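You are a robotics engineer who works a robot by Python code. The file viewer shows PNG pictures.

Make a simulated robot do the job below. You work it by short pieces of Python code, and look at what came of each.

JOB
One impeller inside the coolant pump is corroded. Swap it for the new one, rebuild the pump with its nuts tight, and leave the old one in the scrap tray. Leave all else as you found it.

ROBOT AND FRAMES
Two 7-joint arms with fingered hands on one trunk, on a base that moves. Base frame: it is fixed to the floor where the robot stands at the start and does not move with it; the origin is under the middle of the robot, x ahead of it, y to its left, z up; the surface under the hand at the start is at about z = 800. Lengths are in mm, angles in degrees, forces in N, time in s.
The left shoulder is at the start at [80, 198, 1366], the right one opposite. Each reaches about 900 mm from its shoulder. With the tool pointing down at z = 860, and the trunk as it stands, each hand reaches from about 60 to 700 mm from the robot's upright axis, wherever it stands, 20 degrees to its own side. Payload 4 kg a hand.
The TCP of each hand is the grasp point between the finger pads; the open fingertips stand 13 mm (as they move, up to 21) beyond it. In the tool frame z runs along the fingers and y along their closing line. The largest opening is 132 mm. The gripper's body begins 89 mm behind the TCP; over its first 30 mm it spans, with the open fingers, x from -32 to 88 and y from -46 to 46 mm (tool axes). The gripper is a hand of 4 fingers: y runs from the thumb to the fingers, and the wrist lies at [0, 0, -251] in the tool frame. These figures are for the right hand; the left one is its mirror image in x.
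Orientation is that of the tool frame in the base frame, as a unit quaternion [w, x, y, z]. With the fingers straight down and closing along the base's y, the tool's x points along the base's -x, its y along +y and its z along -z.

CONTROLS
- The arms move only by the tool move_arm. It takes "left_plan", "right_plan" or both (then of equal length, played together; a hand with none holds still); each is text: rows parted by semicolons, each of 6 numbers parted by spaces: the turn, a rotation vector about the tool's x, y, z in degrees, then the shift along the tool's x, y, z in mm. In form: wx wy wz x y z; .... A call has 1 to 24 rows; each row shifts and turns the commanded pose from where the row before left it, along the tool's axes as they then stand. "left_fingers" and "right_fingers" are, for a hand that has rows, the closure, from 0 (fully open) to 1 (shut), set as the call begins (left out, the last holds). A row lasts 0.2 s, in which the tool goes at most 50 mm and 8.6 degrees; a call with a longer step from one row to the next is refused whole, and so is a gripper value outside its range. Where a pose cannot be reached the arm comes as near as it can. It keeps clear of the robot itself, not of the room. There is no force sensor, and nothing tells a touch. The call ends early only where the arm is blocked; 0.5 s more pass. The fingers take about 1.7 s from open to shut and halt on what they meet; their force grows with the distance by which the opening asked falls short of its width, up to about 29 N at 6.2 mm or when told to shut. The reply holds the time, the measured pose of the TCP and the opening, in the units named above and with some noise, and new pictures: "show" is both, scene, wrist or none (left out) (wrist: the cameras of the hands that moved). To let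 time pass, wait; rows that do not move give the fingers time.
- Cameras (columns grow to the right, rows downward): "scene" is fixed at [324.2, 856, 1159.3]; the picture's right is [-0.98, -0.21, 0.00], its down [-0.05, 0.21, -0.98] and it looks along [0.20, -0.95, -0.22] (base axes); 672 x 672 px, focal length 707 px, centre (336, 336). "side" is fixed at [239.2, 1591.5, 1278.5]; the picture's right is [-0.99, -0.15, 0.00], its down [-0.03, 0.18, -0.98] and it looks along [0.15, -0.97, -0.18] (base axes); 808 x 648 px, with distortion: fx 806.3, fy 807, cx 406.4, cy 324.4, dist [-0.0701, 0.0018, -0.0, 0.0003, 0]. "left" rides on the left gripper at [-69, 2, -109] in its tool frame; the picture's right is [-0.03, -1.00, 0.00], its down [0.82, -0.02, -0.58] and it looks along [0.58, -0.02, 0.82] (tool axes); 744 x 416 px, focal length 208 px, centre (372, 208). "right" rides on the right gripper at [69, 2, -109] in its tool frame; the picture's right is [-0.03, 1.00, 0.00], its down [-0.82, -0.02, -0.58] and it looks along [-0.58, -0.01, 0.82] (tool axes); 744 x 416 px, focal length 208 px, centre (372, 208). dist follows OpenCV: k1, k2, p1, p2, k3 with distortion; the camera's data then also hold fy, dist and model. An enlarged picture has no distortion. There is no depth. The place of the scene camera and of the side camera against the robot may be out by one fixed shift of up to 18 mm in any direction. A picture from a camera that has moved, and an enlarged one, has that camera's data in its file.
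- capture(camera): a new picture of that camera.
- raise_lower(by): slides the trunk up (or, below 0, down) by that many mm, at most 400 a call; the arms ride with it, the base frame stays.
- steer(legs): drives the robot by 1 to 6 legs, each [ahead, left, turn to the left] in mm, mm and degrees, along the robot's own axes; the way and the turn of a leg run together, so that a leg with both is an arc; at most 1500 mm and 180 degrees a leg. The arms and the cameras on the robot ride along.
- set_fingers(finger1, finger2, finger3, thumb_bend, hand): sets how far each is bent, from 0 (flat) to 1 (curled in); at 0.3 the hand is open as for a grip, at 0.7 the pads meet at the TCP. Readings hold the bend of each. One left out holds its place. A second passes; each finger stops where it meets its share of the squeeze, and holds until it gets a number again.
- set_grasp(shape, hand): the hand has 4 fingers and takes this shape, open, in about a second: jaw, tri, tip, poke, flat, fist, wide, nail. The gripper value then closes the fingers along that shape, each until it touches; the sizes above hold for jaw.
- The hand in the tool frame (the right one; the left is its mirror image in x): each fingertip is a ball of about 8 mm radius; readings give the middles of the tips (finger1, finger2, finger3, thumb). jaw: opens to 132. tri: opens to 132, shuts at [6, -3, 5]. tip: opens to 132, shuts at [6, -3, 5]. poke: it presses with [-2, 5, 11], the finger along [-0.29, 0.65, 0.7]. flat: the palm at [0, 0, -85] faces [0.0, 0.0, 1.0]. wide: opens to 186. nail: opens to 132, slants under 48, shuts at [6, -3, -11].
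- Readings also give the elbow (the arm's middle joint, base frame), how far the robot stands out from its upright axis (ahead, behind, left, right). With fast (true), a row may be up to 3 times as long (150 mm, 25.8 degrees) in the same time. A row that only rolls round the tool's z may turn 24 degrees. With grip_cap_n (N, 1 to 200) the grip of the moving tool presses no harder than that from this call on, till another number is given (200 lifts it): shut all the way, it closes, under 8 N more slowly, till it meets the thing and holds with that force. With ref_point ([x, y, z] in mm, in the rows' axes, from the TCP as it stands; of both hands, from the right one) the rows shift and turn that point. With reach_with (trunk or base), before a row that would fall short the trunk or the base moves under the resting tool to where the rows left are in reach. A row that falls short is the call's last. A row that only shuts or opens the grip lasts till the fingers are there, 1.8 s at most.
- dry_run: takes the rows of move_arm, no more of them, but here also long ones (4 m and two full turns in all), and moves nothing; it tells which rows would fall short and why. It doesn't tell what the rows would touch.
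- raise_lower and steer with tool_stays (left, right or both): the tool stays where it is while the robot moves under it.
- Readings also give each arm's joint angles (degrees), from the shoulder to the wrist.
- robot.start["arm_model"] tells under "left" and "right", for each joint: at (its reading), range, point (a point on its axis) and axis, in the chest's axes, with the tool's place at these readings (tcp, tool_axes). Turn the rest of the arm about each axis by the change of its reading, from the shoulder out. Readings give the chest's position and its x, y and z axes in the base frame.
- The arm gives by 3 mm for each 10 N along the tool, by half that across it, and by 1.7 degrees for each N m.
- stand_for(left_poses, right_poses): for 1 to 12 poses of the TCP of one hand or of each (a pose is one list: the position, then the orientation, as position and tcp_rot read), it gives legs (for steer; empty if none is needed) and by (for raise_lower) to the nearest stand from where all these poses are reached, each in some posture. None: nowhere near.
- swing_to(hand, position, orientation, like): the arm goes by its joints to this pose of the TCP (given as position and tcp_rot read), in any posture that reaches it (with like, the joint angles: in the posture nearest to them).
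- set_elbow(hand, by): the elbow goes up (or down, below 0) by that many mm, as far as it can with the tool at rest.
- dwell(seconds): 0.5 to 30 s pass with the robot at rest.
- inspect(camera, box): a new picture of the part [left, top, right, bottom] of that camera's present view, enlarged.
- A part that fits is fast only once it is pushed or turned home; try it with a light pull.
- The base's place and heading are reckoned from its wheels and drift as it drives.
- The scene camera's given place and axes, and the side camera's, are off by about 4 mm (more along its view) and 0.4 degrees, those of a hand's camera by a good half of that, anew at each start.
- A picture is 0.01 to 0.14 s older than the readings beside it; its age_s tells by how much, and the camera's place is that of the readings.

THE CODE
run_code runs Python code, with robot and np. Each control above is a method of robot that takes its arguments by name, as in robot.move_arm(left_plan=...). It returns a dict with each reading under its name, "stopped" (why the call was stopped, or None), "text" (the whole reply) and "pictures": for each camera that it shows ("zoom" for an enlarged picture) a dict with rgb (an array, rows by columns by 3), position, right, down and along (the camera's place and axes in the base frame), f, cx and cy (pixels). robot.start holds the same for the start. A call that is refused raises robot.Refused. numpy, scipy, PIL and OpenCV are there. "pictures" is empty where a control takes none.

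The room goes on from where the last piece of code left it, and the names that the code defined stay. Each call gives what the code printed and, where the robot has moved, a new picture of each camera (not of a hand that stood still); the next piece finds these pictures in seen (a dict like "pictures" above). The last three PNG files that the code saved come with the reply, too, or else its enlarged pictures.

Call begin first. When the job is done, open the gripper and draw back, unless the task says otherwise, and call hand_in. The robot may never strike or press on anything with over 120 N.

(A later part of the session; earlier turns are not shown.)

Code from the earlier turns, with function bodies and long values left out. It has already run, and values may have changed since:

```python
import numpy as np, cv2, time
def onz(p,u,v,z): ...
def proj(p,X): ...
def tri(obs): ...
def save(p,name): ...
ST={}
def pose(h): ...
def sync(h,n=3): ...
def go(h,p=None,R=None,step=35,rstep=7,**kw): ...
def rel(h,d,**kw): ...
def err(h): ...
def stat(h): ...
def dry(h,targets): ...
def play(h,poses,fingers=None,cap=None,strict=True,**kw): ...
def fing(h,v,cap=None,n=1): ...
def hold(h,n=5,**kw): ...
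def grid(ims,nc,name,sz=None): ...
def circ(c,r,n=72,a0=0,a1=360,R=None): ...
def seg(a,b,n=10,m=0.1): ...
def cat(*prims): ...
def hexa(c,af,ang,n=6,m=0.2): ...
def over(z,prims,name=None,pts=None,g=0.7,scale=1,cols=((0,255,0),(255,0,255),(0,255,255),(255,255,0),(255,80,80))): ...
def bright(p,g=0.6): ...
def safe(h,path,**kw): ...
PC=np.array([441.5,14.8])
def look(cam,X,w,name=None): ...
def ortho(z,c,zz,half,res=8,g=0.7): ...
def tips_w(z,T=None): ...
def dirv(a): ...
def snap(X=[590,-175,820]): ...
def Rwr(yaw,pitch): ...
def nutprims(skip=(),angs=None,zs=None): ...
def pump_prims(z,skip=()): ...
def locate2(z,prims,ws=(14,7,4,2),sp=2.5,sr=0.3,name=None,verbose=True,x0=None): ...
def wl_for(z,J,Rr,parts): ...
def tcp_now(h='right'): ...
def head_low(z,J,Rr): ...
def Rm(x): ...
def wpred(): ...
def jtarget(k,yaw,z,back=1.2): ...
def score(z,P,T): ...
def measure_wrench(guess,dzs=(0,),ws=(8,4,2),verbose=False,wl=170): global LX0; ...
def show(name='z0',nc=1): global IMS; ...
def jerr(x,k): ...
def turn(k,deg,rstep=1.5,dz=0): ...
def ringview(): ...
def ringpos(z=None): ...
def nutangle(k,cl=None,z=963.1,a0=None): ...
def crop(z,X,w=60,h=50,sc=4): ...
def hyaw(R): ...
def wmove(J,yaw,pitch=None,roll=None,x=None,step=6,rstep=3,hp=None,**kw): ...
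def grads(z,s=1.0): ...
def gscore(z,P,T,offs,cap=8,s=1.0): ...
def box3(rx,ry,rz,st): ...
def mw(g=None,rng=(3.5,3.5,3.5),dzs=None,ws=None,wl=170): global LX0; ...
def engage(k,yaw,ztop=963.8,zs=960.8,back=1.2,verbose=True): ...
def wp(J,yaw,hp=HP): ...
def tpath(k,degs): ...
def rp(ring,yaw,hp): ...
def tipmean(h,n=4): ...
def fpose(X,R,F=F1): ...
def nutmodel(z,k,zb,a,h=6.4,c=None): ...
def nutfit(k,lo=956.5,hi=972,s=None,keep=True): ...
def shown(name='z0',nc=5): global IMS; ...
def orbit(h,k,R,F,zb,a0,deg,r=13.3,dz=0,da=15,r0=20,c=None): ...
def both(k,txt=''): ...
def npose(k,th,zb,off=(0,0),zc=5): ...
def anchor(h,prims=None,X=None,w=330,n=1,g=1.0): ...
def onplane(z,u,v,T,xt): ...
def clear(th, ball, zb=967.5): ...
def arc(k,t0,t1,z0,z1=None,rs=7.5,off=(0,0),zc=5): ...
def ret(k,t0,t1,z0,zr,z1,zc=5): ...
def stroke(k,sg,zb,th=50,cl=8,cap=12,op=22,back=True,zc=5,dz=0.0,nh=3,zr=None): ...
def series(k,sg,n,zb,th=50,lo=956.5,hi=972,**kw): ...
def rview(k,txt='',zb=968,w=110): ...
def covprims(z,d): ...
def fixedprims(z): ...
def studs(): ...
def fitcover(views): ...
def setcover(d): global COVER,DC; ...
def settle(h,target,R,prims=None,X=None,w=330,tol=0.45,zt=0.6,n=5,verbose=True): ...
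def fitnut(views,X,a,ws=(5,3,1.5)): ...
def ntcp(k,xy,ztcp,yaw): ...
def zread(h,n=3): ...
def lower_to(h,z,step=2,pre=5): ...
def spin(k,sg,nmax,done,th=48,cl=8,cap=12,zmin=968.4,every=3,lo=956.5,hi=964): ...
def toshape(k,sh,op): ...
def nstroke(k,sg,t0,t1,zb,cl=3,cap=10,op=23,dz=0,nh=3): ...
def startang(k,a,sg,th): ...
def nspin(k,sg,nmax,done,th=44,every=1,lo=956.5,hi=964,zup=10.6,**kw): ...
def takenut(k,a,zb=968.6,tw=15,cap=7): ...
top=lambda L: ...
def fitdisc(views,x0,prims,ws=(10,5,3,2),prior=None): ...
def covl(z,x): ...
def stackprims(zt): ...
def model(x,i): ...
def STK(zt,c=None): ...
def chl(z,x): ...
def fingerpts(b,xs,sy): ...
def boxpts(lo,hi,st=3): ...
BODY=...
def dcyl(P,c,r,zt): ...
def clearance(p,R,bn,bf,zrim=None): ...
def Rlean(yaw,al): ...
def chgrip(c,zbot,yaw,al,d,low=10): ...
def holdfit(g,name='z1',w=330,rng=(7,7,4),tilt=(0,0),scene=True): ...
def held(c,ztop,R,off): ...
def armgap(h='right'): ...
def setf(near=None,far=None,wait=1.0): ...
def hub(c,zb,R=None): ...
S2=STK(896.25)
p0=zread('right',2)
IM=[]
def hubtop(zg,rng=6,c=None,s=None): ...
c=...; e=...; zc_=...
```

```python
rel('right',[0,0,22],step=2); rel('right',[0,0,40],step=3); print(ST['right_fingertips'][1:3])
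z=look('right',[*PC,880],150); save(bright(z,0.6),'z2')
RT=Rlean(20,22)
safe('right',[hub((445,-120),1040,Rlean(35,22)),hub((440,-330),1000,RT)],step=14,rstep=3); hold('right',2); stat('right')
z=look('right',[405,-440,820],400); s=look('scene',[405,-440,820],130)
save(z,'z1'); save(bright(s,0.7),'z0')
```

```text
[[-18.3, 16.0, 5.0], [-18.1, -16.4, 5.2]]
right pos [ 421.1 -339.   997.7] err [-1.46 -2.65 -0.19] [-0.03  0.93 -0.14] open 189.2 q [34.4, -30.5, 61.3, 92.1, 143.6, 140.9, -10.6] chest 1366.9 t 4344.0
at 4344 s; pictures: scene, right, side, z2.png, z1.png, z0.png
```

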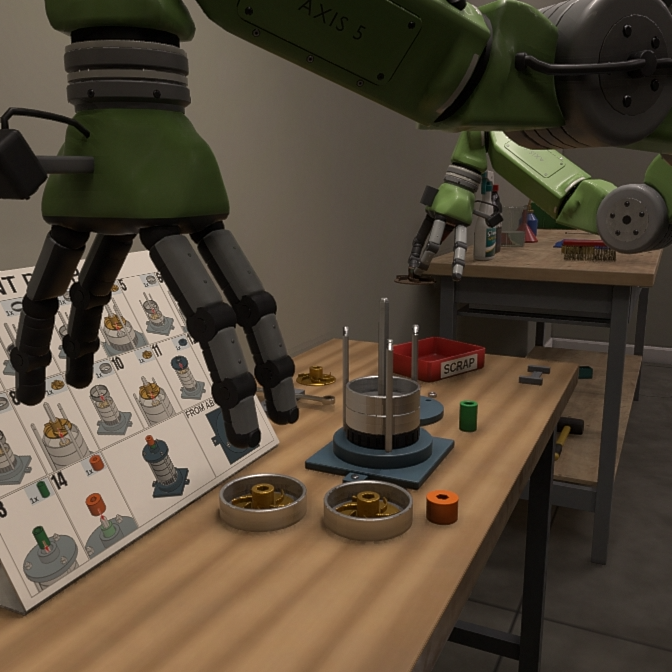

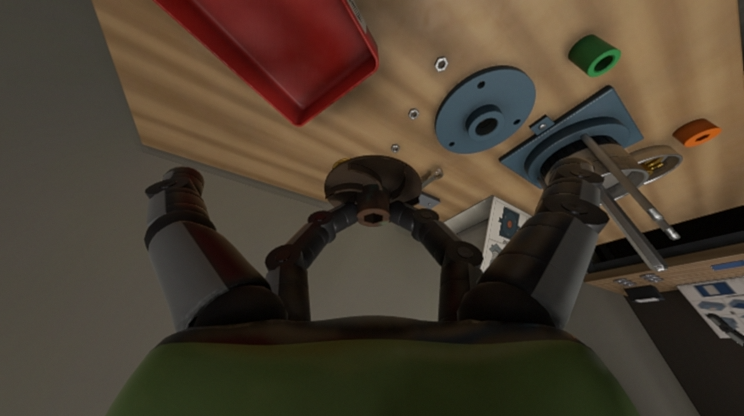

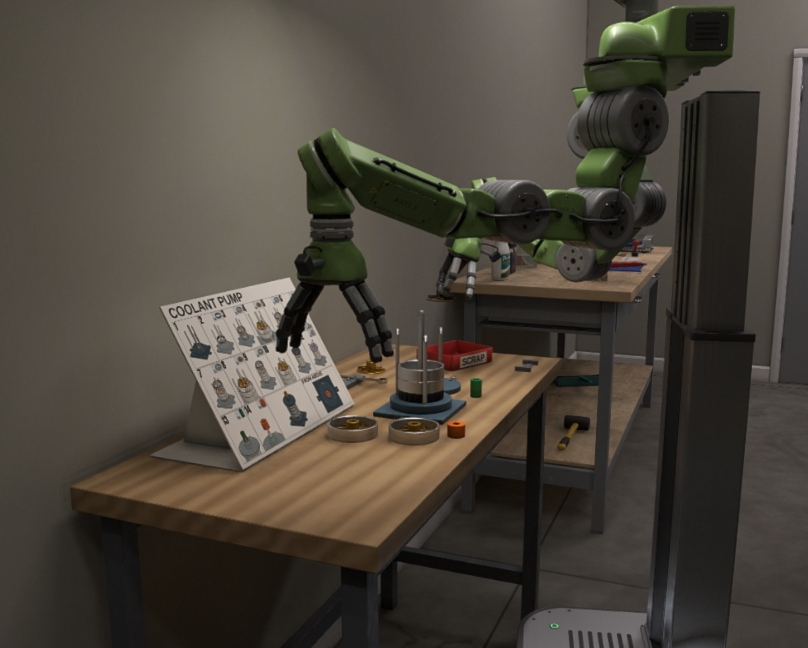

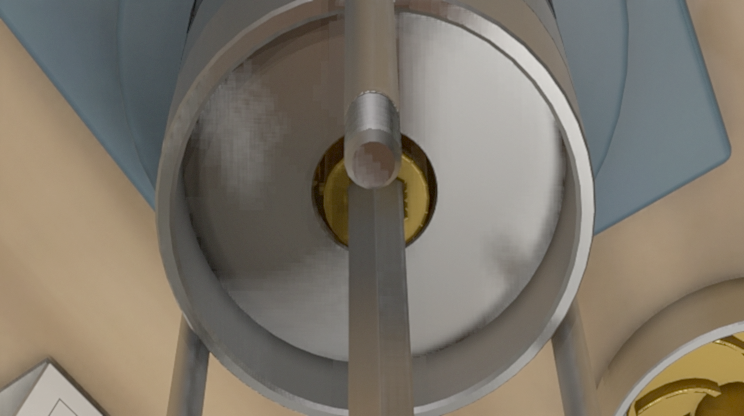

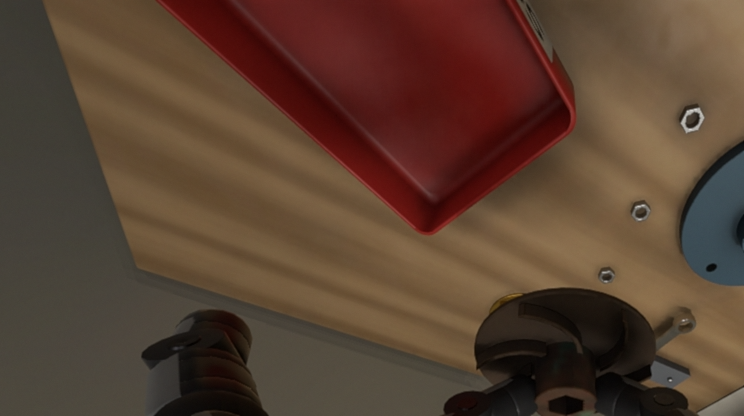

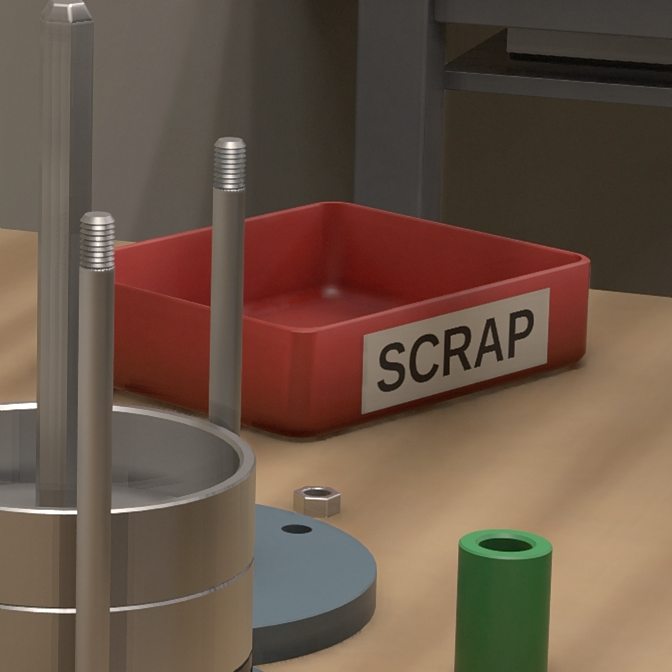

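```python
import inspect as _i
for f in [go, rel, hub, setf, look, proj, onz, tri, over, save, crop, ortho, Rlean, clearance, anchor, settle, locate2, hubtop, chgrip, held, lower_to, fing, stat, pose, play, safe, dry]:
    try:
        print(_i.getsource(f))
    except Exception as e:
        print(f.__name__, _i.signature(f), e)
stat()
```

```text
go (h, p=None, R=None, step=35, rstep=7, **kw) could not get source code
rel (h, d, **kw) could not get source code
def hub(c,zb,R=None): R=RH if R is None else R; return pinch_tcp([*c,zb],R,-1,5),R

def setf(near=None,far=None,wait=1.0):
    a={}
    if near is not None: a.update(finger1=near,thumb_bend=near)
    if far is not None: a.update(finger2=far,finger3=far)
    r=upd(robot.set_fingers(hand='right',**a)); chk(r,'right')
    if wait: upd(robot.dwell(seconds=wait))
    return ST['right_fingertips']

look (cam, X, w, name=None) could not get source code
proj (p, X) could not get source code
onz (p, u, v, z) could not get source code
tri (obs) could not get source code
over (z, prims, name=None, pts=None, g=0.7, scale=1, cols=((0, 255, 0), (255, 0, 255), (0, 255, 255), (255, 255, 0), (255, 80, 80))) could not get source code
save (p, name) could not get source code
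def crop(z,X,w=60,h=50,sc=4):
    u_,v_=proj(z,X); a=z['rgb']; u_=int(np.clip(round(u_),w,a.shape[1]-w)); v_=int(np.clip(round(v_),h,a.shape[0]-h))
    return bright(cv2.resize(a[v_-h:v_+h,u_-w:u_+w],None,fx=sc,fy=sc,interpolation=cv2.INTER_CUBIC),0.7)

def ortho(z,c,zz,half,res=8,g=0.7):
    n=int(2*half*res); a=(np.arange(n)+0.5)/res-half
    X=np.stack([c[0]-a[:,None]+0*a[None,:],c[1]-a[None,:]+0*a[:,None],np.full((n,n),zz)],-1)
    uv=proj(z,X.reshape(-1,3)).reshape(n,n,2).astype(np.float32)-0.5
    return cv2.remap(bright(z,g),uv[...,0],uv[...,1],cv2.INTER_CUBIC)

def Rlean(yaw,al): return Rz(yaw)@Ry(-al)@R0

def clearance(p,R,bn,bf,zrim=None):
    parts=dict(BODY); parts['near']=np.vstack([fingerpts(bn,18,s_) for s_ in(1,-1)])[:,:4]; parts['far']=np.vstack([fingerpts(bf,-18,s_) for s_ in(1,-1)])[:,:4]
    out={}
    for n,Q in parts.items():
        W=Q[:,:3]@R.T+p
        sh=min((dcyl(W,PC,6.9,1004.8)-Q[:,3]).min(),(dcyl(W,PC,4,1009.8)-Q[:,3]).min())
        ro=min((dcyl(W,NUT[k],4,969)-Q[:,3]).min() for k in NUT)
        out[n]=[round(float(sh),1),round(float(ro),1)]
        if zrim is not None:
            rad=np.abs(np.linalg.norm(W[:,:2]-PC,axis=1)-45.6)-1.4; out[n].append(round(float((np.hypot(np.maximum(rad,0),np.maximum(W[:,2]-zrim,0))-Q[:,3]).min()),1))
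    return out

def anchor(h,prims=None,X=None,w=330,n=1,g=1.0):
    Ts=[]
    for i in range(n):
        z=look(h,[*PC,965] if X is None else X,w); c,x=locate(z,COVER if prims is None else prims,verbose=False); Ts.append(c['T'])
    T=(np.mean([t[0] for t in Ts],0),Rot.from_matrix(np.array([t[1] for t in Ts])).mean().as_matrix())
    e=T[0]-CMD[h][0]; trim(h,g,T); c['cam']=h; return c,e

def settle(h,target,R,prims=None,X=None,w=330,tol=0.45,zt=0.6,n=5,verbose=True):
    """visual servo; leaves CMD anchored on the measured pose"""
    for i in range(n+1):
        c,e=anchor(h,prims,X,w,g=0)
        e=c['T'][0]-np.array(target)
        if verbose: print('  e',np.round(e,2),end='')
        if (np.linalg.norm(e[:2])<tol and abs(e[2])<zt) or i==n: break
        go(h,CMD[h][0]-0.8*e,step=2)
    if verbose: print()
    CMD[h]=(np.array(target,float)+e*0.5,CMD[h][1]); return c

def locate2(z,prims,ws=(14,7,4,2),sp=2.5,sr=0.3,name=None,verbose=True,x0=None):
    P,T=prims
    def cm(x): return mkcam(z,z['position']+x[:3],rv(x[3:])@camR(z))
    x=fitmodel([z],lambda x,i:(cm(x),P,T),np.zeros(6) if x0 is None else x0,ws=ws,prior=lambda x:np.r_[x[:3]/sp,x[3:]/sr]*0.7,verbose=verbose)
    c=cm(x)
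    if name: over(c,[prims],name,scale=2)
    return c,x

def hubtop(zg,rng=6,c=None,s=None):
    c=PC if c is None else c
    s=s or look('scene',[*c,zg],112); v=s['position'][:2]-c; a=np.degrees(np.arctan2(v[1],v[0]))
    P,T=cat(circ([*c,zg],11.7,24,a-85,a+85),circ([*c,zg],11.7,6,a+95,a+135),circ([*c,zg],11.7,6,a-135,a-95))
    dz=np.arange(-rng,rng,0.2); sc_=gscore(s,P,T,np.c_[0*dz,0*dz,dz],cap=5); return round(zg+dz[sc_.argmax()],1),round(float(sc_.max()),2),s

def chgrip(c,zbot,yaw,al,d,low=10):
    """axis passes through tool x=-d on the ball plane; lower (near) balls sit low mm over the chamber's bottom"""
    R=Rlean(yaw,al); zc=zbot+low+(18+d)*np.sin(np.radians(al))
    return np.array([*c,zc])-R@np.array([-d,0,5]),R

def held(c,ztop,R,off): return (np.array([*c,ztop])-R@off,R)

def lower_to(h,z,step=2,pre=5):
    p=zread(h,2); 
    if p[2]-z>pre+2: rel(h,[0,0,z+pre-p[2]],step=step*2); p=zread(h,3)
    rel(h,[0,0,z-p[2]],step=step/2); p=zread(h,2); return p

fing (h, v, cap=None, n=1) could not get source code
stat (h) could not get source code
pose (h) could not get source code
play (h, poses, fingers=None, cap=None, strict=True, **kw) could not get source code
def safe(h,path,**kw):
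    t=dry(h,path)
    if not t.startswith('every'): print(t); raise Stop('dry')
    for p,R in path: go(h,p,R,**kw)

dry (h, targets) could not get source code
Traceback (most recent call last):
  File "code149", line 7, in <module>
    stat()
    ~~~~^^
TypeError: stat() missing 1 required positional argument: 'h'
at 4344 s; pictures: none, as the robot has not moved
```

```python
stat('right'); print(ST['right_fingertips'])
s=look('scene',[405,-437,820],150); save(s,'a.png')
sd=look('side',[405,-437,820],150); save(sd,'b.png')
z=robot.capture(camera='right')['pictures']['right']
import cv2
from PIL import Image
Image.fromarray(bright(cv2.resize(z['rgb'],None,fx=2,fy=2,interpolation=cv2.INTER_CUBIC),0.7)).save('c.png')
```

```text
right pos [ 421.1 -339.   997.7] err [-1.46 -2.65 -0.19] [-0.03  0.93 -0.14] open 189.2 q [34.4, -30.5, 61.3, 92.1, 143.6, 140.9, -10.6] chest 1366.9 t 4344.0
[[17.9, 102.6, -12.7], [-18.3, 16.0, 5.0], [-18.1, -16.4, 5.2], [17.9, -100.5, -11.8]]
at 4344 s; pictures: a.png.png, b.png.png, c.png
```

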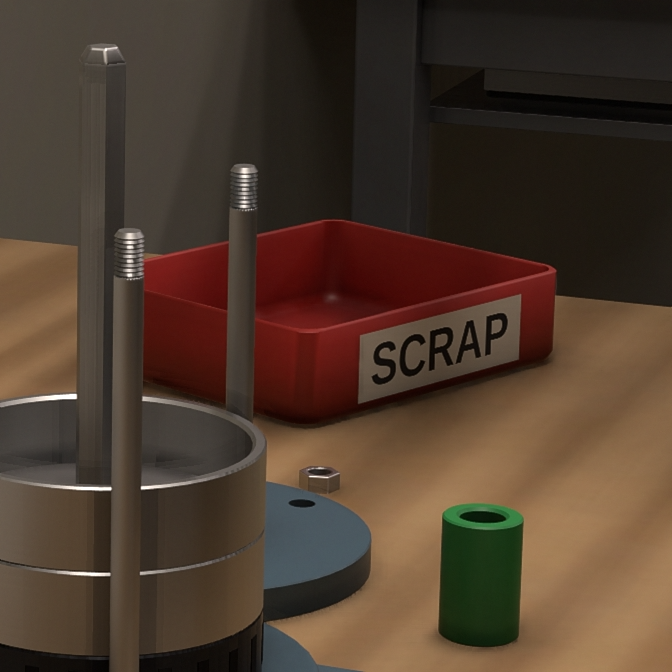

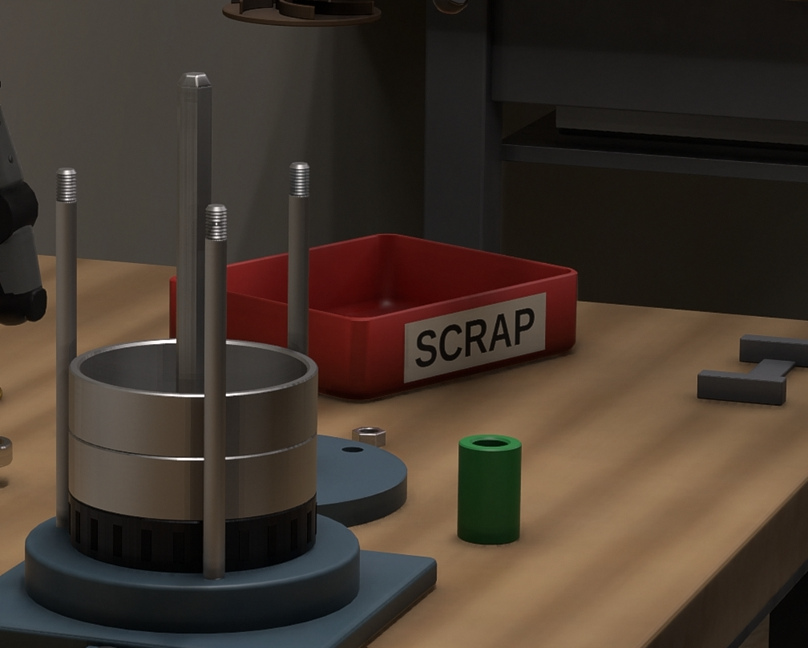

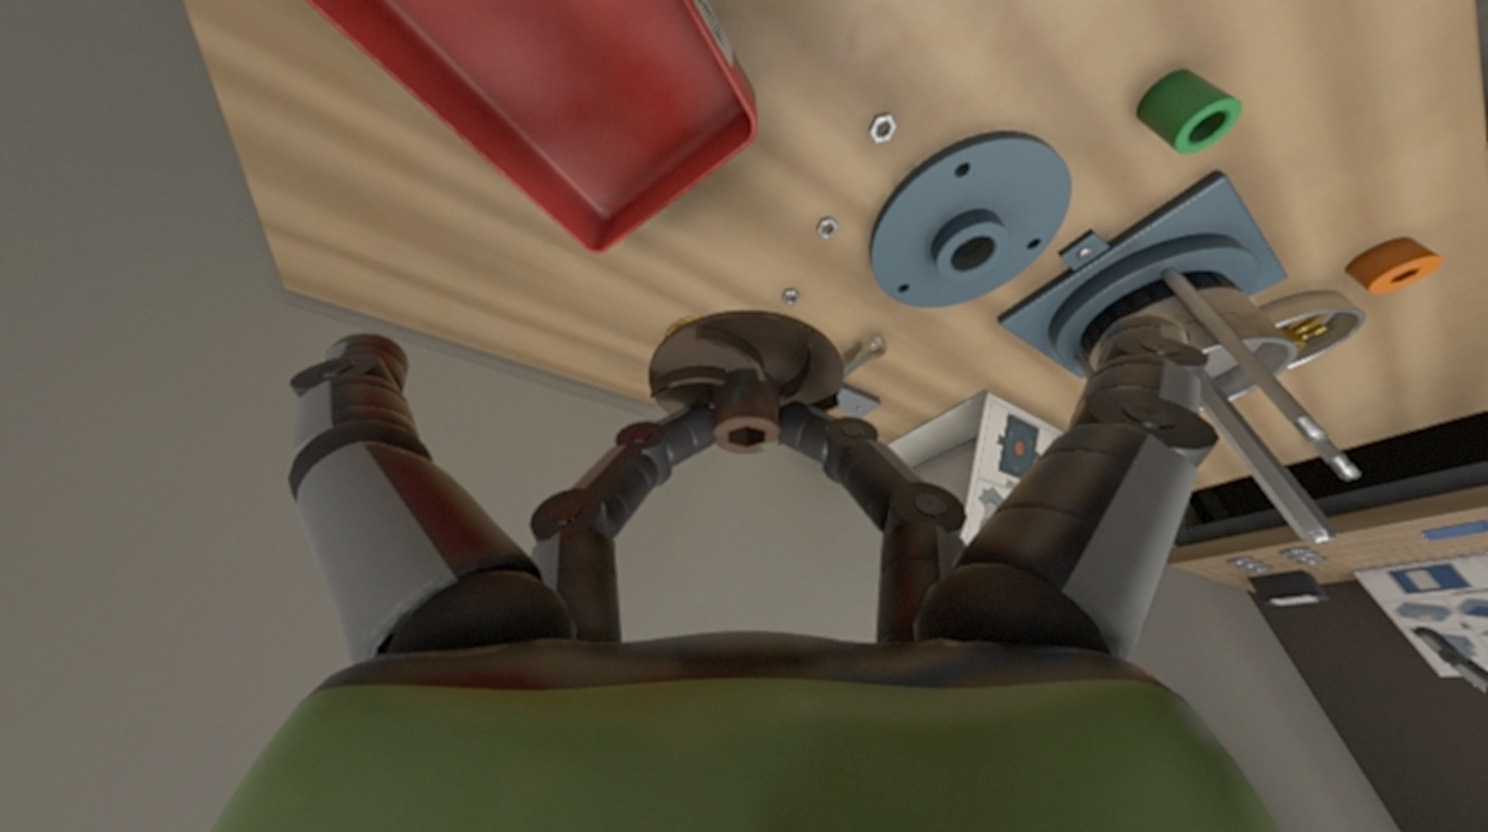

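```python
print(tri([(s,303,332),(z,757/2,128/2)]))
for zz in (830,835,840):
    print(zz,[np.round(onz(s,u,v,zz)[:2]) for u,v in [(303,332),(556,267),(335,220)]],[np.round(onz(sd,u,v,zz)[:2]) for u,v in [(358,319),(577,270),(386,234),(170,279)]],[np.round(onz(z,u/2,v/2,zz)[:2]) for u,v in [(757,128),(598,251),(306,0),(697,0)]])
print(onz(s,303,424,800))
```

```text
(array([ 409.77, -333.47,  837.91]), [1.62, 1.62])
830 [array([ 414., -365.]), array([ 315., -495.]), array([ 416., -570.])] [array([ 423., -391.]), array([ 326., -517.]), array([ 427., -592.]), array([ 522., -466.])] [array([ 411., -332.]), array([ 511., -407.]), array([ 425., -528.]), array([ 374., -373.])]
835 [array([ 412., -347.]), array([ 315., -474.]), array([ 414., -548.])] [array([ 421., -369.]), array([ 325., -494.]), array([ 425., -567.]), array([ 519., -443.])] [array([ 409., -333.]), array([ 507., -407.]), array([ 423., -524.]), array([ 373., -373.])]
840 [array([ 411., -328.]), array([ 315., -453.]), array([ 413., -526.])] [array([ 419., -346.]), array([ 324., -470.]), array([ 423., -543.]), array([ 516., -420.])] [array([ 407., -334.]), array([ 503., -406.]), array([ 421., -521.]), array([ 372., -373.])]
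[ 410.78 -337.6   800.  ]
at 4344 s; pictures: none, as the robot has not moved
```

```python
TC=np.array([411.,-434.]); TA=53
u=dirv(TA)[:2]; v=dirv(TA+90)[:2]
wall=[]
for t in np.linspace(-1,1,60):
    for s_ in (1,-1):
        wall.append([*(TC+u*79*t+v*60*s_),838]); wall.append([*(TC+u*79*s_+v*60*t),838])
wall=np.array(wall); wall=np.vstack([wall-[0,0,d] for d in (0,8,16,24,32)])
def trayclear(p,R,bn,bf):
    parts=dict(BODY); parts['near']=np.vstack([fingerpts(bn,18,s_) for s_ in(1,-1)])[:,:4]; parts['far']=np.vstack([fingerpts(bf,-18,s_) for s_ in(1,-1)])[:,:4]
    out={}
    for n,Q in parts.items():
        W=Q[:,:3]@R.T+p
        out[n]=(round(float((np.linalg.norm(W[:,None]-wall[None],axis=2)-Q[:,3:4]).min()),1),round(float((W[:,2]-Q[:,3]).min()),1))
    return out
RT2=Rlean(53,22)
for bf in (0.66,0.58):
    print(trayclear(*hub(TC,822,RT2),0,bf))
print(dry('right',[hub(TC,1000,RT2),hub(TC,900,RT2),hub(TC,822,RT2)]))
print(ST['right_elbow'] if 'right_elbow' in ST else [k for k in ST])
```

```text
{'palm': (48.7, 886.5), 'box': (105.2, 929.4), 'cam': (69.2, 884.6), 'near': (12.5, 800.5), 'far': (18.8, 814.0)}
{'palm': (48.7, 886.5), 'box': (105.2, 929.4), 'cam': (69.2, 884.6), 'near': (12.5, 800.5), 'far': (18.8, 814.0)}
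every row is in reach
right fingertips at the last pose, as now bent (base frame): [[300.0, -403.0, 827.0], [393.0, -424.0, 822.0], [418.0, -444.0, 822.0], [462.0, -527.0, 824.0]]
[107.1, -216.2, 1095.8]
at 4344 s; pictures: scene, side
```

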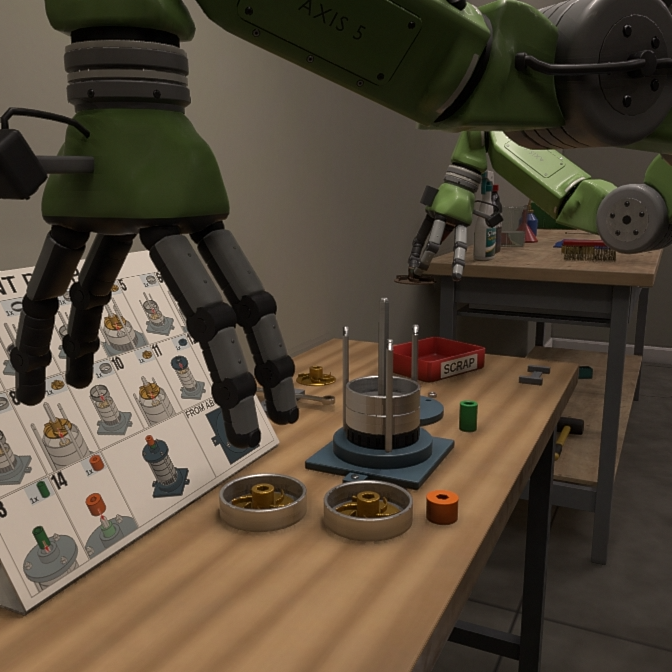

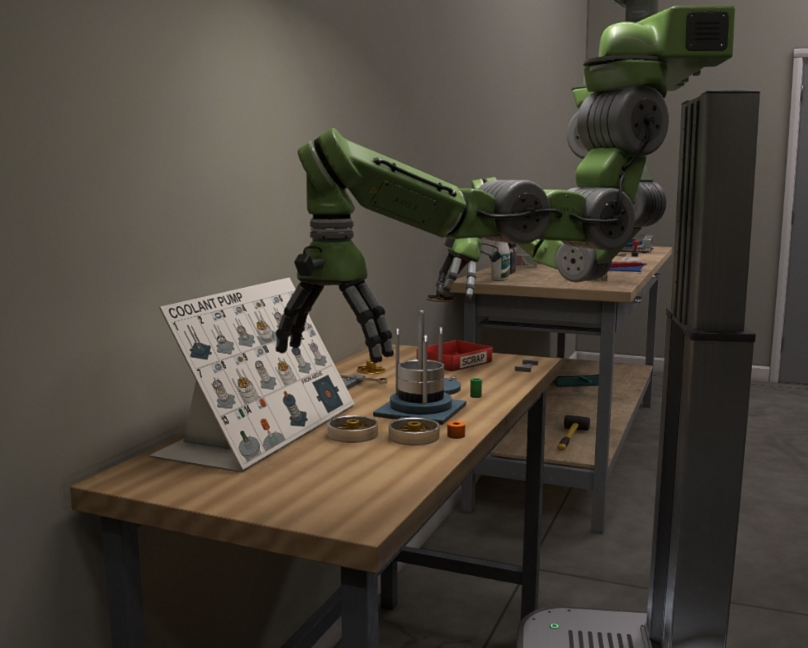

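```python
np.set_printoptions(suppress=True,precision=1,linewidth=160)
print(fingerpts(0,18,1)[::4]); print(fingerpts(0,18,1)[-1])
sync('right')
safe('right',[hub(TC,1000,RT2),hub(TC,900,RT2)],step=20,rstep=4)
stat('right'); print(ST['right_fingertips'])
z=robot.capture(camera='right')['pictures']['right']
rect=[TC+u*79*a+v*60*b for a,b in[(1,1),(1,-1),(-1,-1),(-1,1)]]
TRAY=cat(*[seg([*rect[i],838],[*rect[(i+1)%4],838],20,0.05) for i in range(4)])
over(z,[TRAY],'a',scale=2)
s=look('scene',[405,-437,860],170); over(s,[TRAY],'b')
```

```text
[[ 18.    0.    5.    8.    0. ]
 [ 18.   13.   -1.5   8.8   0.5]
 [ 18.   26.   -8.    9.5   1. ]
 [ 18.   31.6 -20.4   9.9   1.4]
 [ 18.   39.1 -36.9  10.4   1.9]
 [ 18.   37.8 -52.8  10.6   2.2]
 [ 18.   31.2 -76.2  10.9   2.8]]
[ 18.  28. -88.  11.   3.]
right pos [ 399.4 -446.2  896.8] err [-0.4  2.6 -1.1] [-0.  -0.2 -0.2] open 189.2 q [51.2, -11.6, 55.2, 58.4, 152.1, 135.0, -59.0] chest 1364.4 t 4349.8
[[17.9, 102.6, -12.7], [-18.3, 16.0, 5.0], [-18.1, -16.4, 5.2], [17.9, -100.5, -11.8]]
at 4350 s; pictures: scene, right, side, a.png, b.png
```

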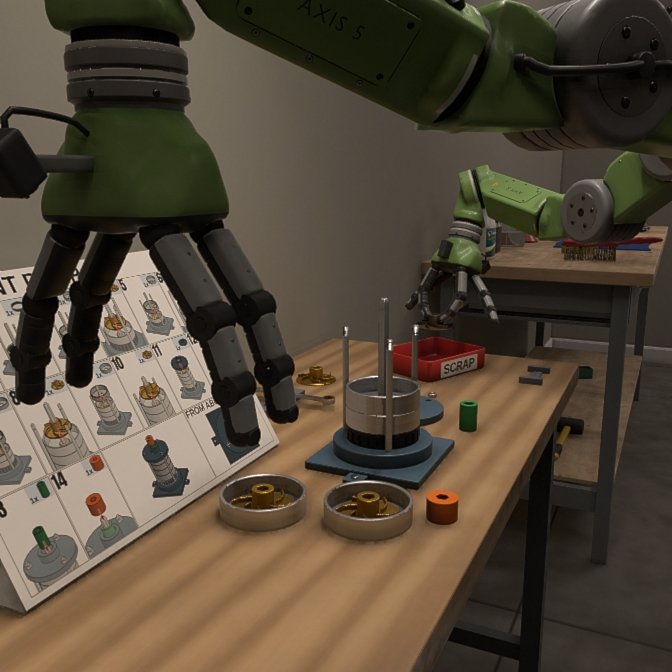

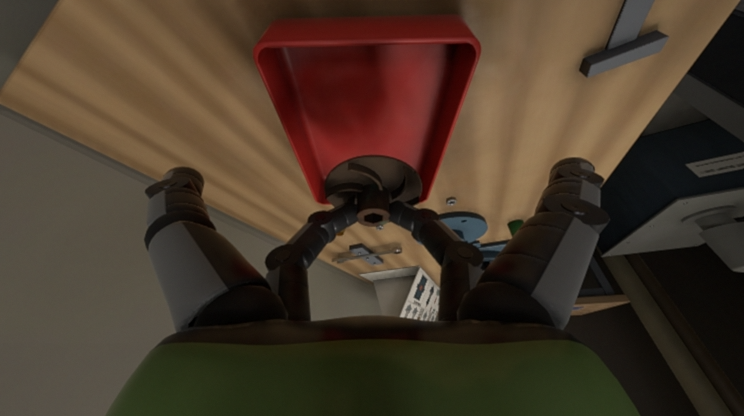

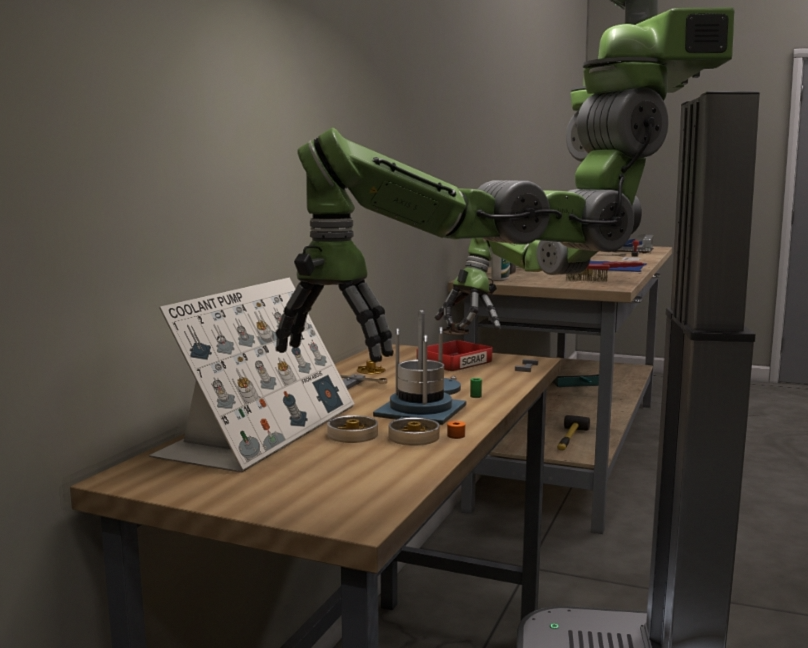

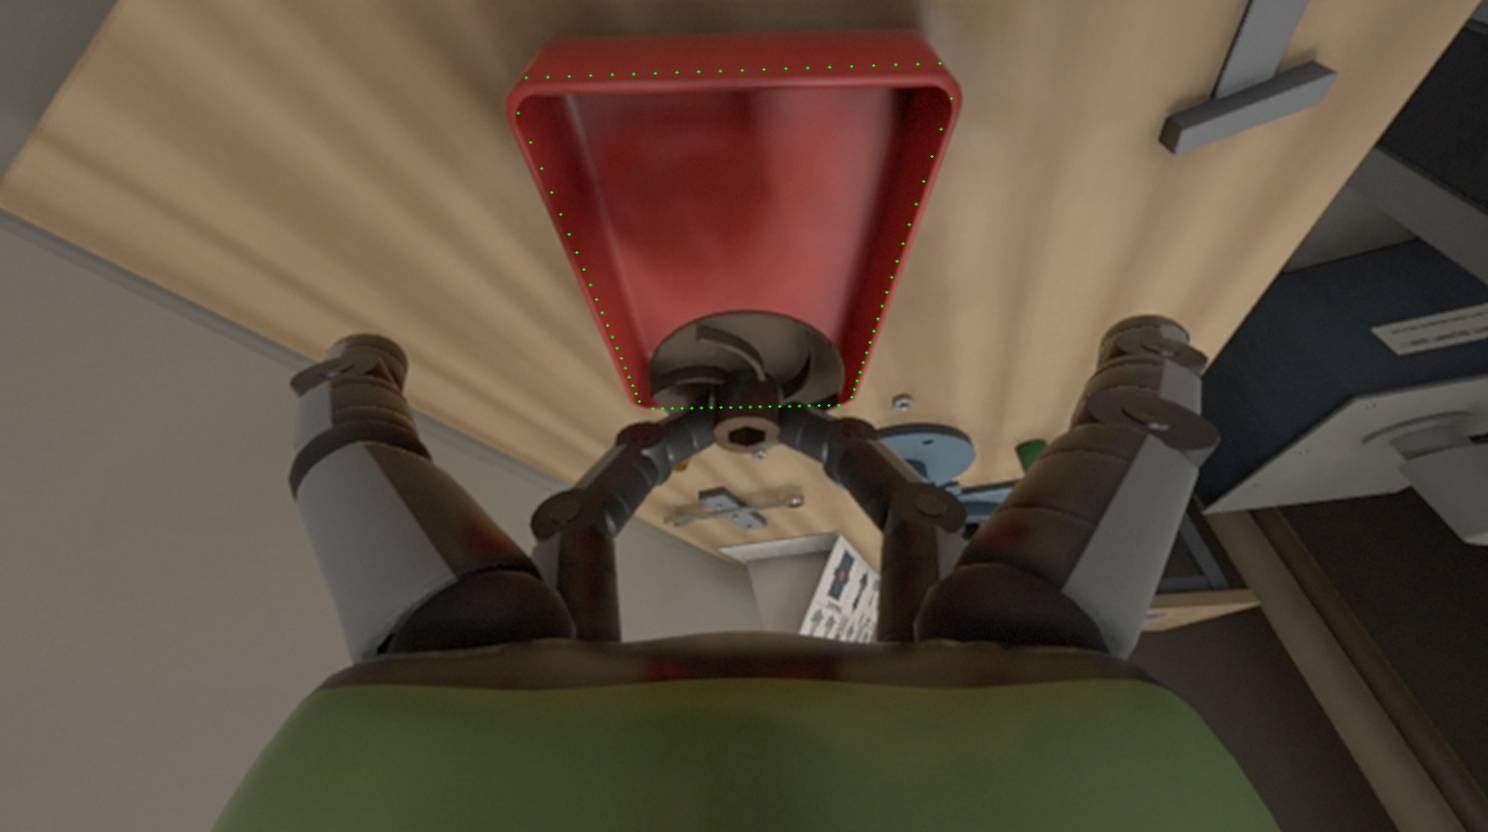

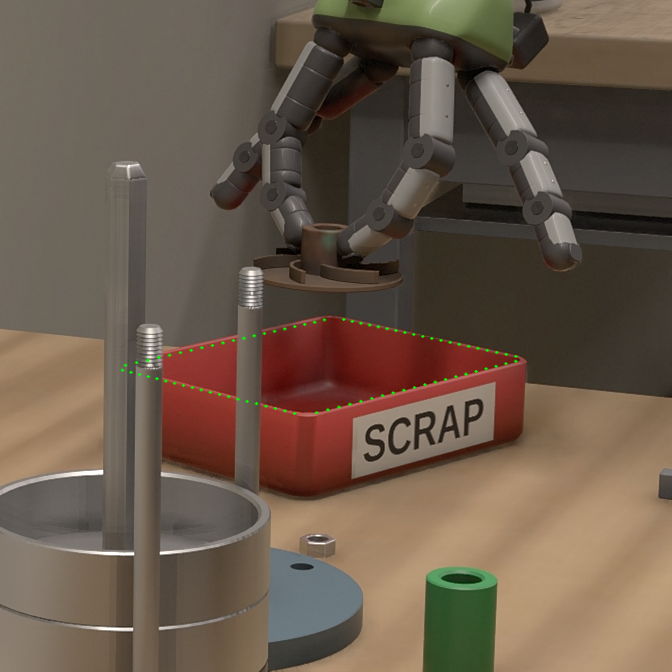

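```python
print(fingerpts(101,18,1)[::4])
for bf in (16,26):
    c_=trayclear(*hub(TC,822,RT2),101,bf); print(c_)
assert min(v[0] for v in c_.values())>5
go('right',*hub(TC,840,RT2),step=8)
stat('right')
p=lower_to('right',hub(TC,825,RT2)[0][2]); stat('right'); print(ST['right_fingertips'])
z=look('right',[*TC,810],400); save(z,'a')
s=look('scene',[405,-437,840],150); over(s,[TRAY],'b')
```

```text
[[ 18.  101.    5.    8.    0. ]
 [ 18.   88.5  -7.5   8.8   0.5]
 [ 18.   76.  -20.    9.5   1. ]
 [ 18.   69.2 -30.5   9.9   1.4]
 [ 18.   60.2 -44.5  10.4   1.9]
 [ 18.   50.5 -58.   10.6   2.2]
 [ 18.   35.5 -78.   10.9   2.8]]
{'palm': (48.7, 886.5), 'box': (105.2, 929.4), 'cam': (69.2, 884.6), 'near': (-0.3, 800.5), 'far': (14.5, 814.0)}
{'palm': (48.7, 886.5), 'box': (105.2, 929.4), 'cam': (69.2, 884.6), 'near': (-0.3, 800.5), 'far': (9.5, 814.0)}
Traceback (most recent call last):
  File "code154", line 4, in <module>
    assert min(v[0] for v in c_.values())>5
           ^^^^^^^^^^^^^^^^^^^^^^^^^^^^^^^^
AssertionError
at 4350 s; pictures: none, as the robot has not moved
```

```python
def flatf(sy):
    t=np.linspace(0,1,25)[:,None]; a=np.array([18,sy*101.5,-12.3,8.]); b=np.array([18,sy*28,-88,11.]); return a+(b-a)*t
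for zb in (840,830,825,822):
    p,R=hub(TC,zb,RT2); Q=np.vstack([flatf(1),flatf(-1)]); W=Q[:,:3]@R.T+p
    wall2=wall.copy(); d=wall2[:,:2]-TC; wall2[:,:2]=TC+d*1.04
    print(zb,round(float((np.linalg.norm(W[:,None]-wall2[None],axis=2)-Q[:,3:4]).min()),1),(W[:,2]-Q[:,3]).min())
go('right',*hub(TC,835,RT2),step=8)
stat('right'); print(ST['right_fingertips'])
z=look('right',[*TC,810],600); save(z,'a')
s=look('scene',[405,-437,840],150); over(s,[TRAY],'b')
```

```text
840 21.6 834.5544433210326
830 14.1 824.5544433210326
825 10.5 819.5544433210326
822 8.2 816.5544433210326
right pos [ 399.  -446.3  833.1] err [-0.8  2.5  0.2] [-0.  -0.2 -0.2] open 189.2 q [51.3, -7.5, 44.7, 56.2, 159.9, 121.5, -53.8] chest 1364.4 t 4351.9
[[17.9, 102.6, -12.7], [-18.3, 16.0, 5.0], [-18.1, -16.4, 5.2], [17.9, -100.5, -11.8]]
at 4352 s; pictures: scene, right, side, a.png, b.png
```

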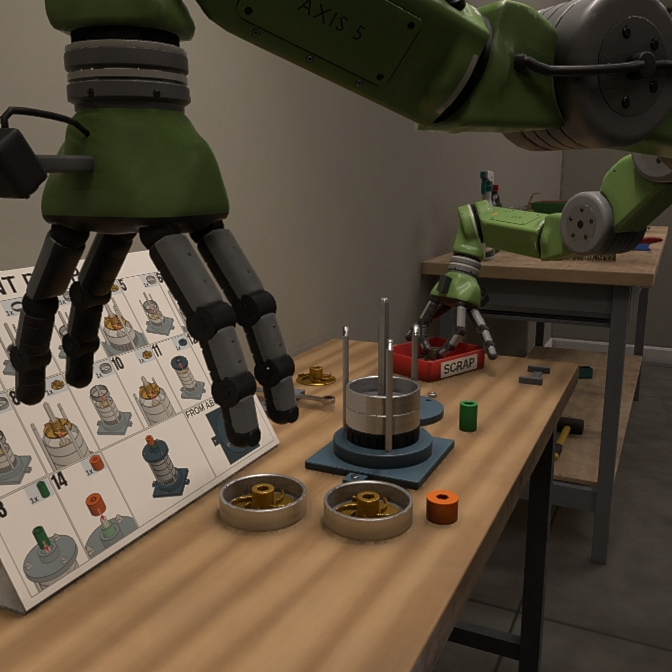

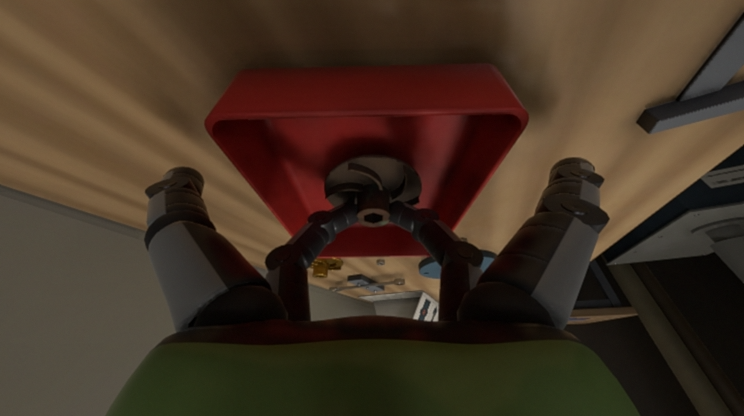

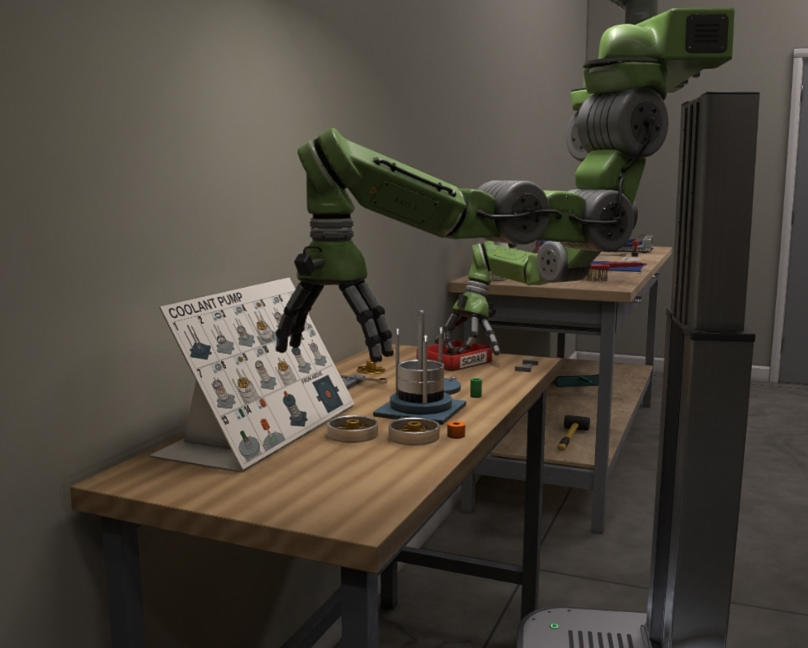

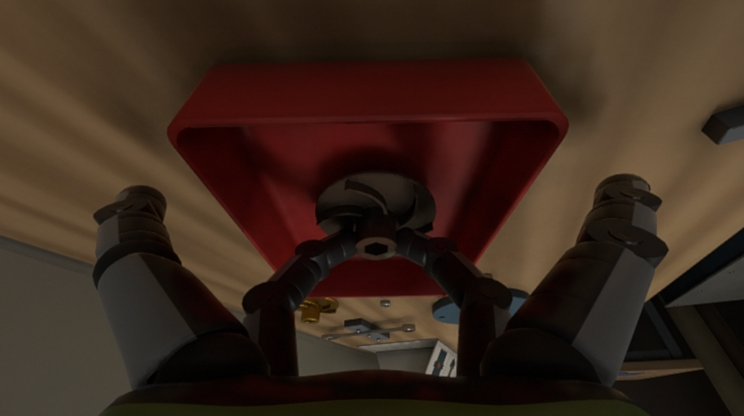

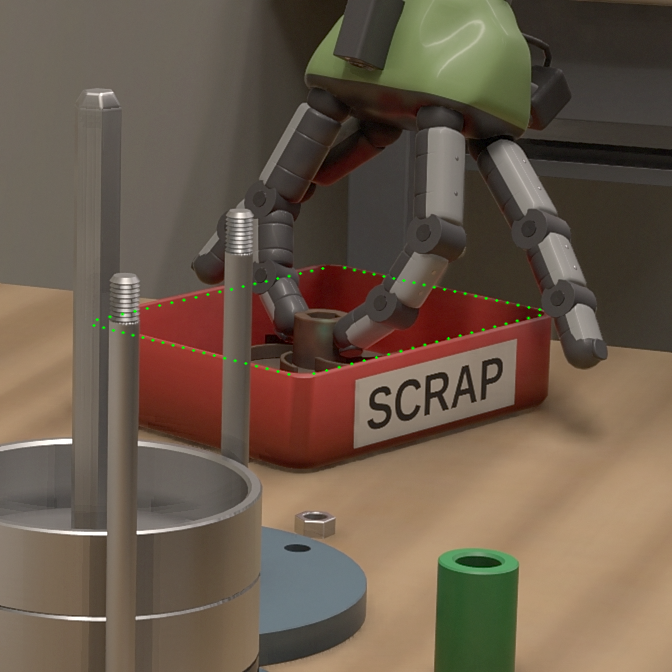

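```python
p=lower_to('right',hub(TC,823.2,RT2)[0][2]); stat('right'); print(ST['right_fingertips'])
s0=look('scene',[405,-437,830],120)
print(setf(far=0.66,wait=0.5)); print(setf(far=0.595,wait=0.5))
s1=look('scene',[405,-437,830],120)
rel('right',[0,0,20],step=5); rel('right',[0,0,90],step=20)
s2=look('scene',[405,-437,830],120); z=look('right',[*TC,810],400)
grid([s0['rgb'],s1['rgb'],s2['rgb']],3,'a'); save(z,'b')
```

```text
right pos [ 400.8 -445.7  819.7] err [ 1.   3.1 -1.4] [-0.1 -0.2 -0. ] open 189.2 q [51.2, -6.7, 42.7, 55.5, 161.4, 118.9, -52.9] chest 1364.4 t 4357.3
[[17.9, 102.6, -12.7], [-18.3, 16.0, 5.0], [-18.1, -16.4, 5.2], [17.9, -100.5, -11.8]]
[[17.9, 102.6, -12.7], [-17.9, 16.6, 6.7], [-19.0, -17.1, 7.6], [19.0, -99.2, -9.7]]
[[17.9, 102.6, -12.7], [-17.1, 26.3, 4.6], [-18.5, -26.1, 5.1], [17.5, -101.1, -11.1]]
at 4363 s; pictures: scene, right, side, b.png
```

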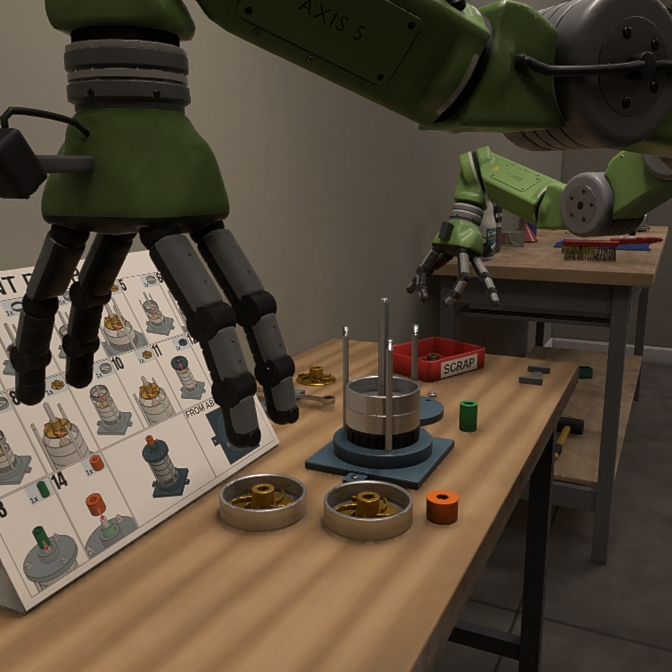

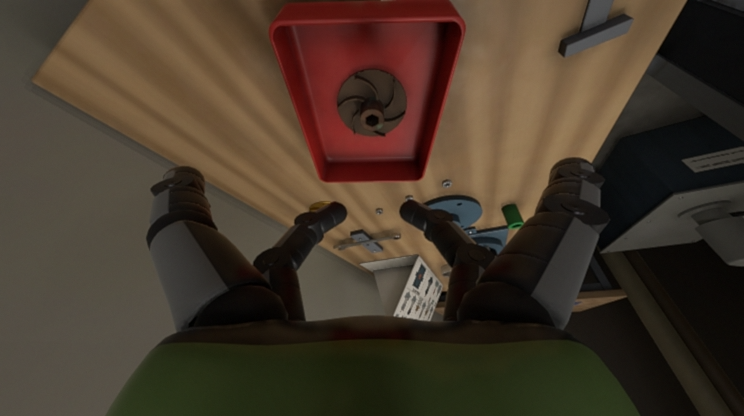

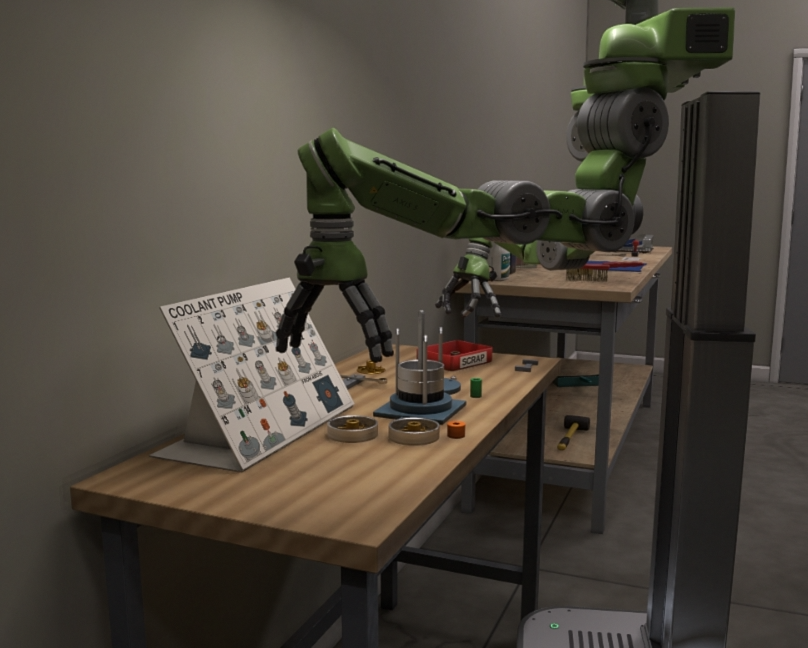

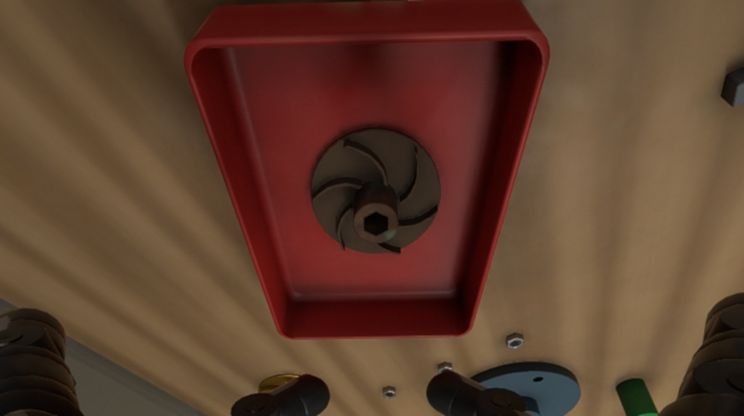

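```python
NI=np.array([609.6,-315.7]); RN=Rlean(31,22)
print(dry('right',[hub(NI,935,RN),hub(NI,819.8,RN)]))
safe('right',[hub(NI,935,RN),hub(NI,880,RN)],step=20,rstep=4)
sync('right'); stat('right')
z=look('right',[*NI,815],130); s=look('scene',[*NI,815],112)
def impm(c,zt,ang): return cat(circ([*c,zt],11.7,36),hexa([*c,zt],12.7,ang,5))
over(z,[impm(NI,824.1,1),circ([*NI,802],35.4,48)],'a',scale=2); over(s,[impm(NI,824.1,1),circ([*NI,802],35.4,48)],'b')
Image.fromarray(ortho(z,NI,824.1,20,res=16)).save('c.png')
```

```text
right hand would fall short: row 2 (row 2: joint 5 at its end (1 is at the shoulder); short by 33.0 mm and 0.0 degrees; another posture of the arm reaches the last pose; with reach_with the robot looks for a place from which the rows are in reach)
right fingertips at the last pose, as now bent (base frame): [[523.0, -246.0, 823.0], [596.0, -292.0, 821.0], [623.0, -337.0, 821.0], [627.0, -421.0, 823.0]]
right pos [ 595.2 -322.7  878.6] err [-0.  0.  0.] [ 0. -0.  0.] open 189.1 q [22.2, 7.3, 33.8, 60.2, 163.9, 106.2, 4.8] chest 1358.4 t 4369.2
Traceback (most recent call last):
  File "code157", line 5, in <module>
    z=look('right',[*NI,815],130); s=look('scene',[*NI,815],112)
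IndexError: only integers, slices (`:`), ellipsis (`...`), numpy.newaxis (`None`) and integer or boolean arrays are valid indices
at 4369 s; pictures: scene, right, side, 3090_zoom.png
```

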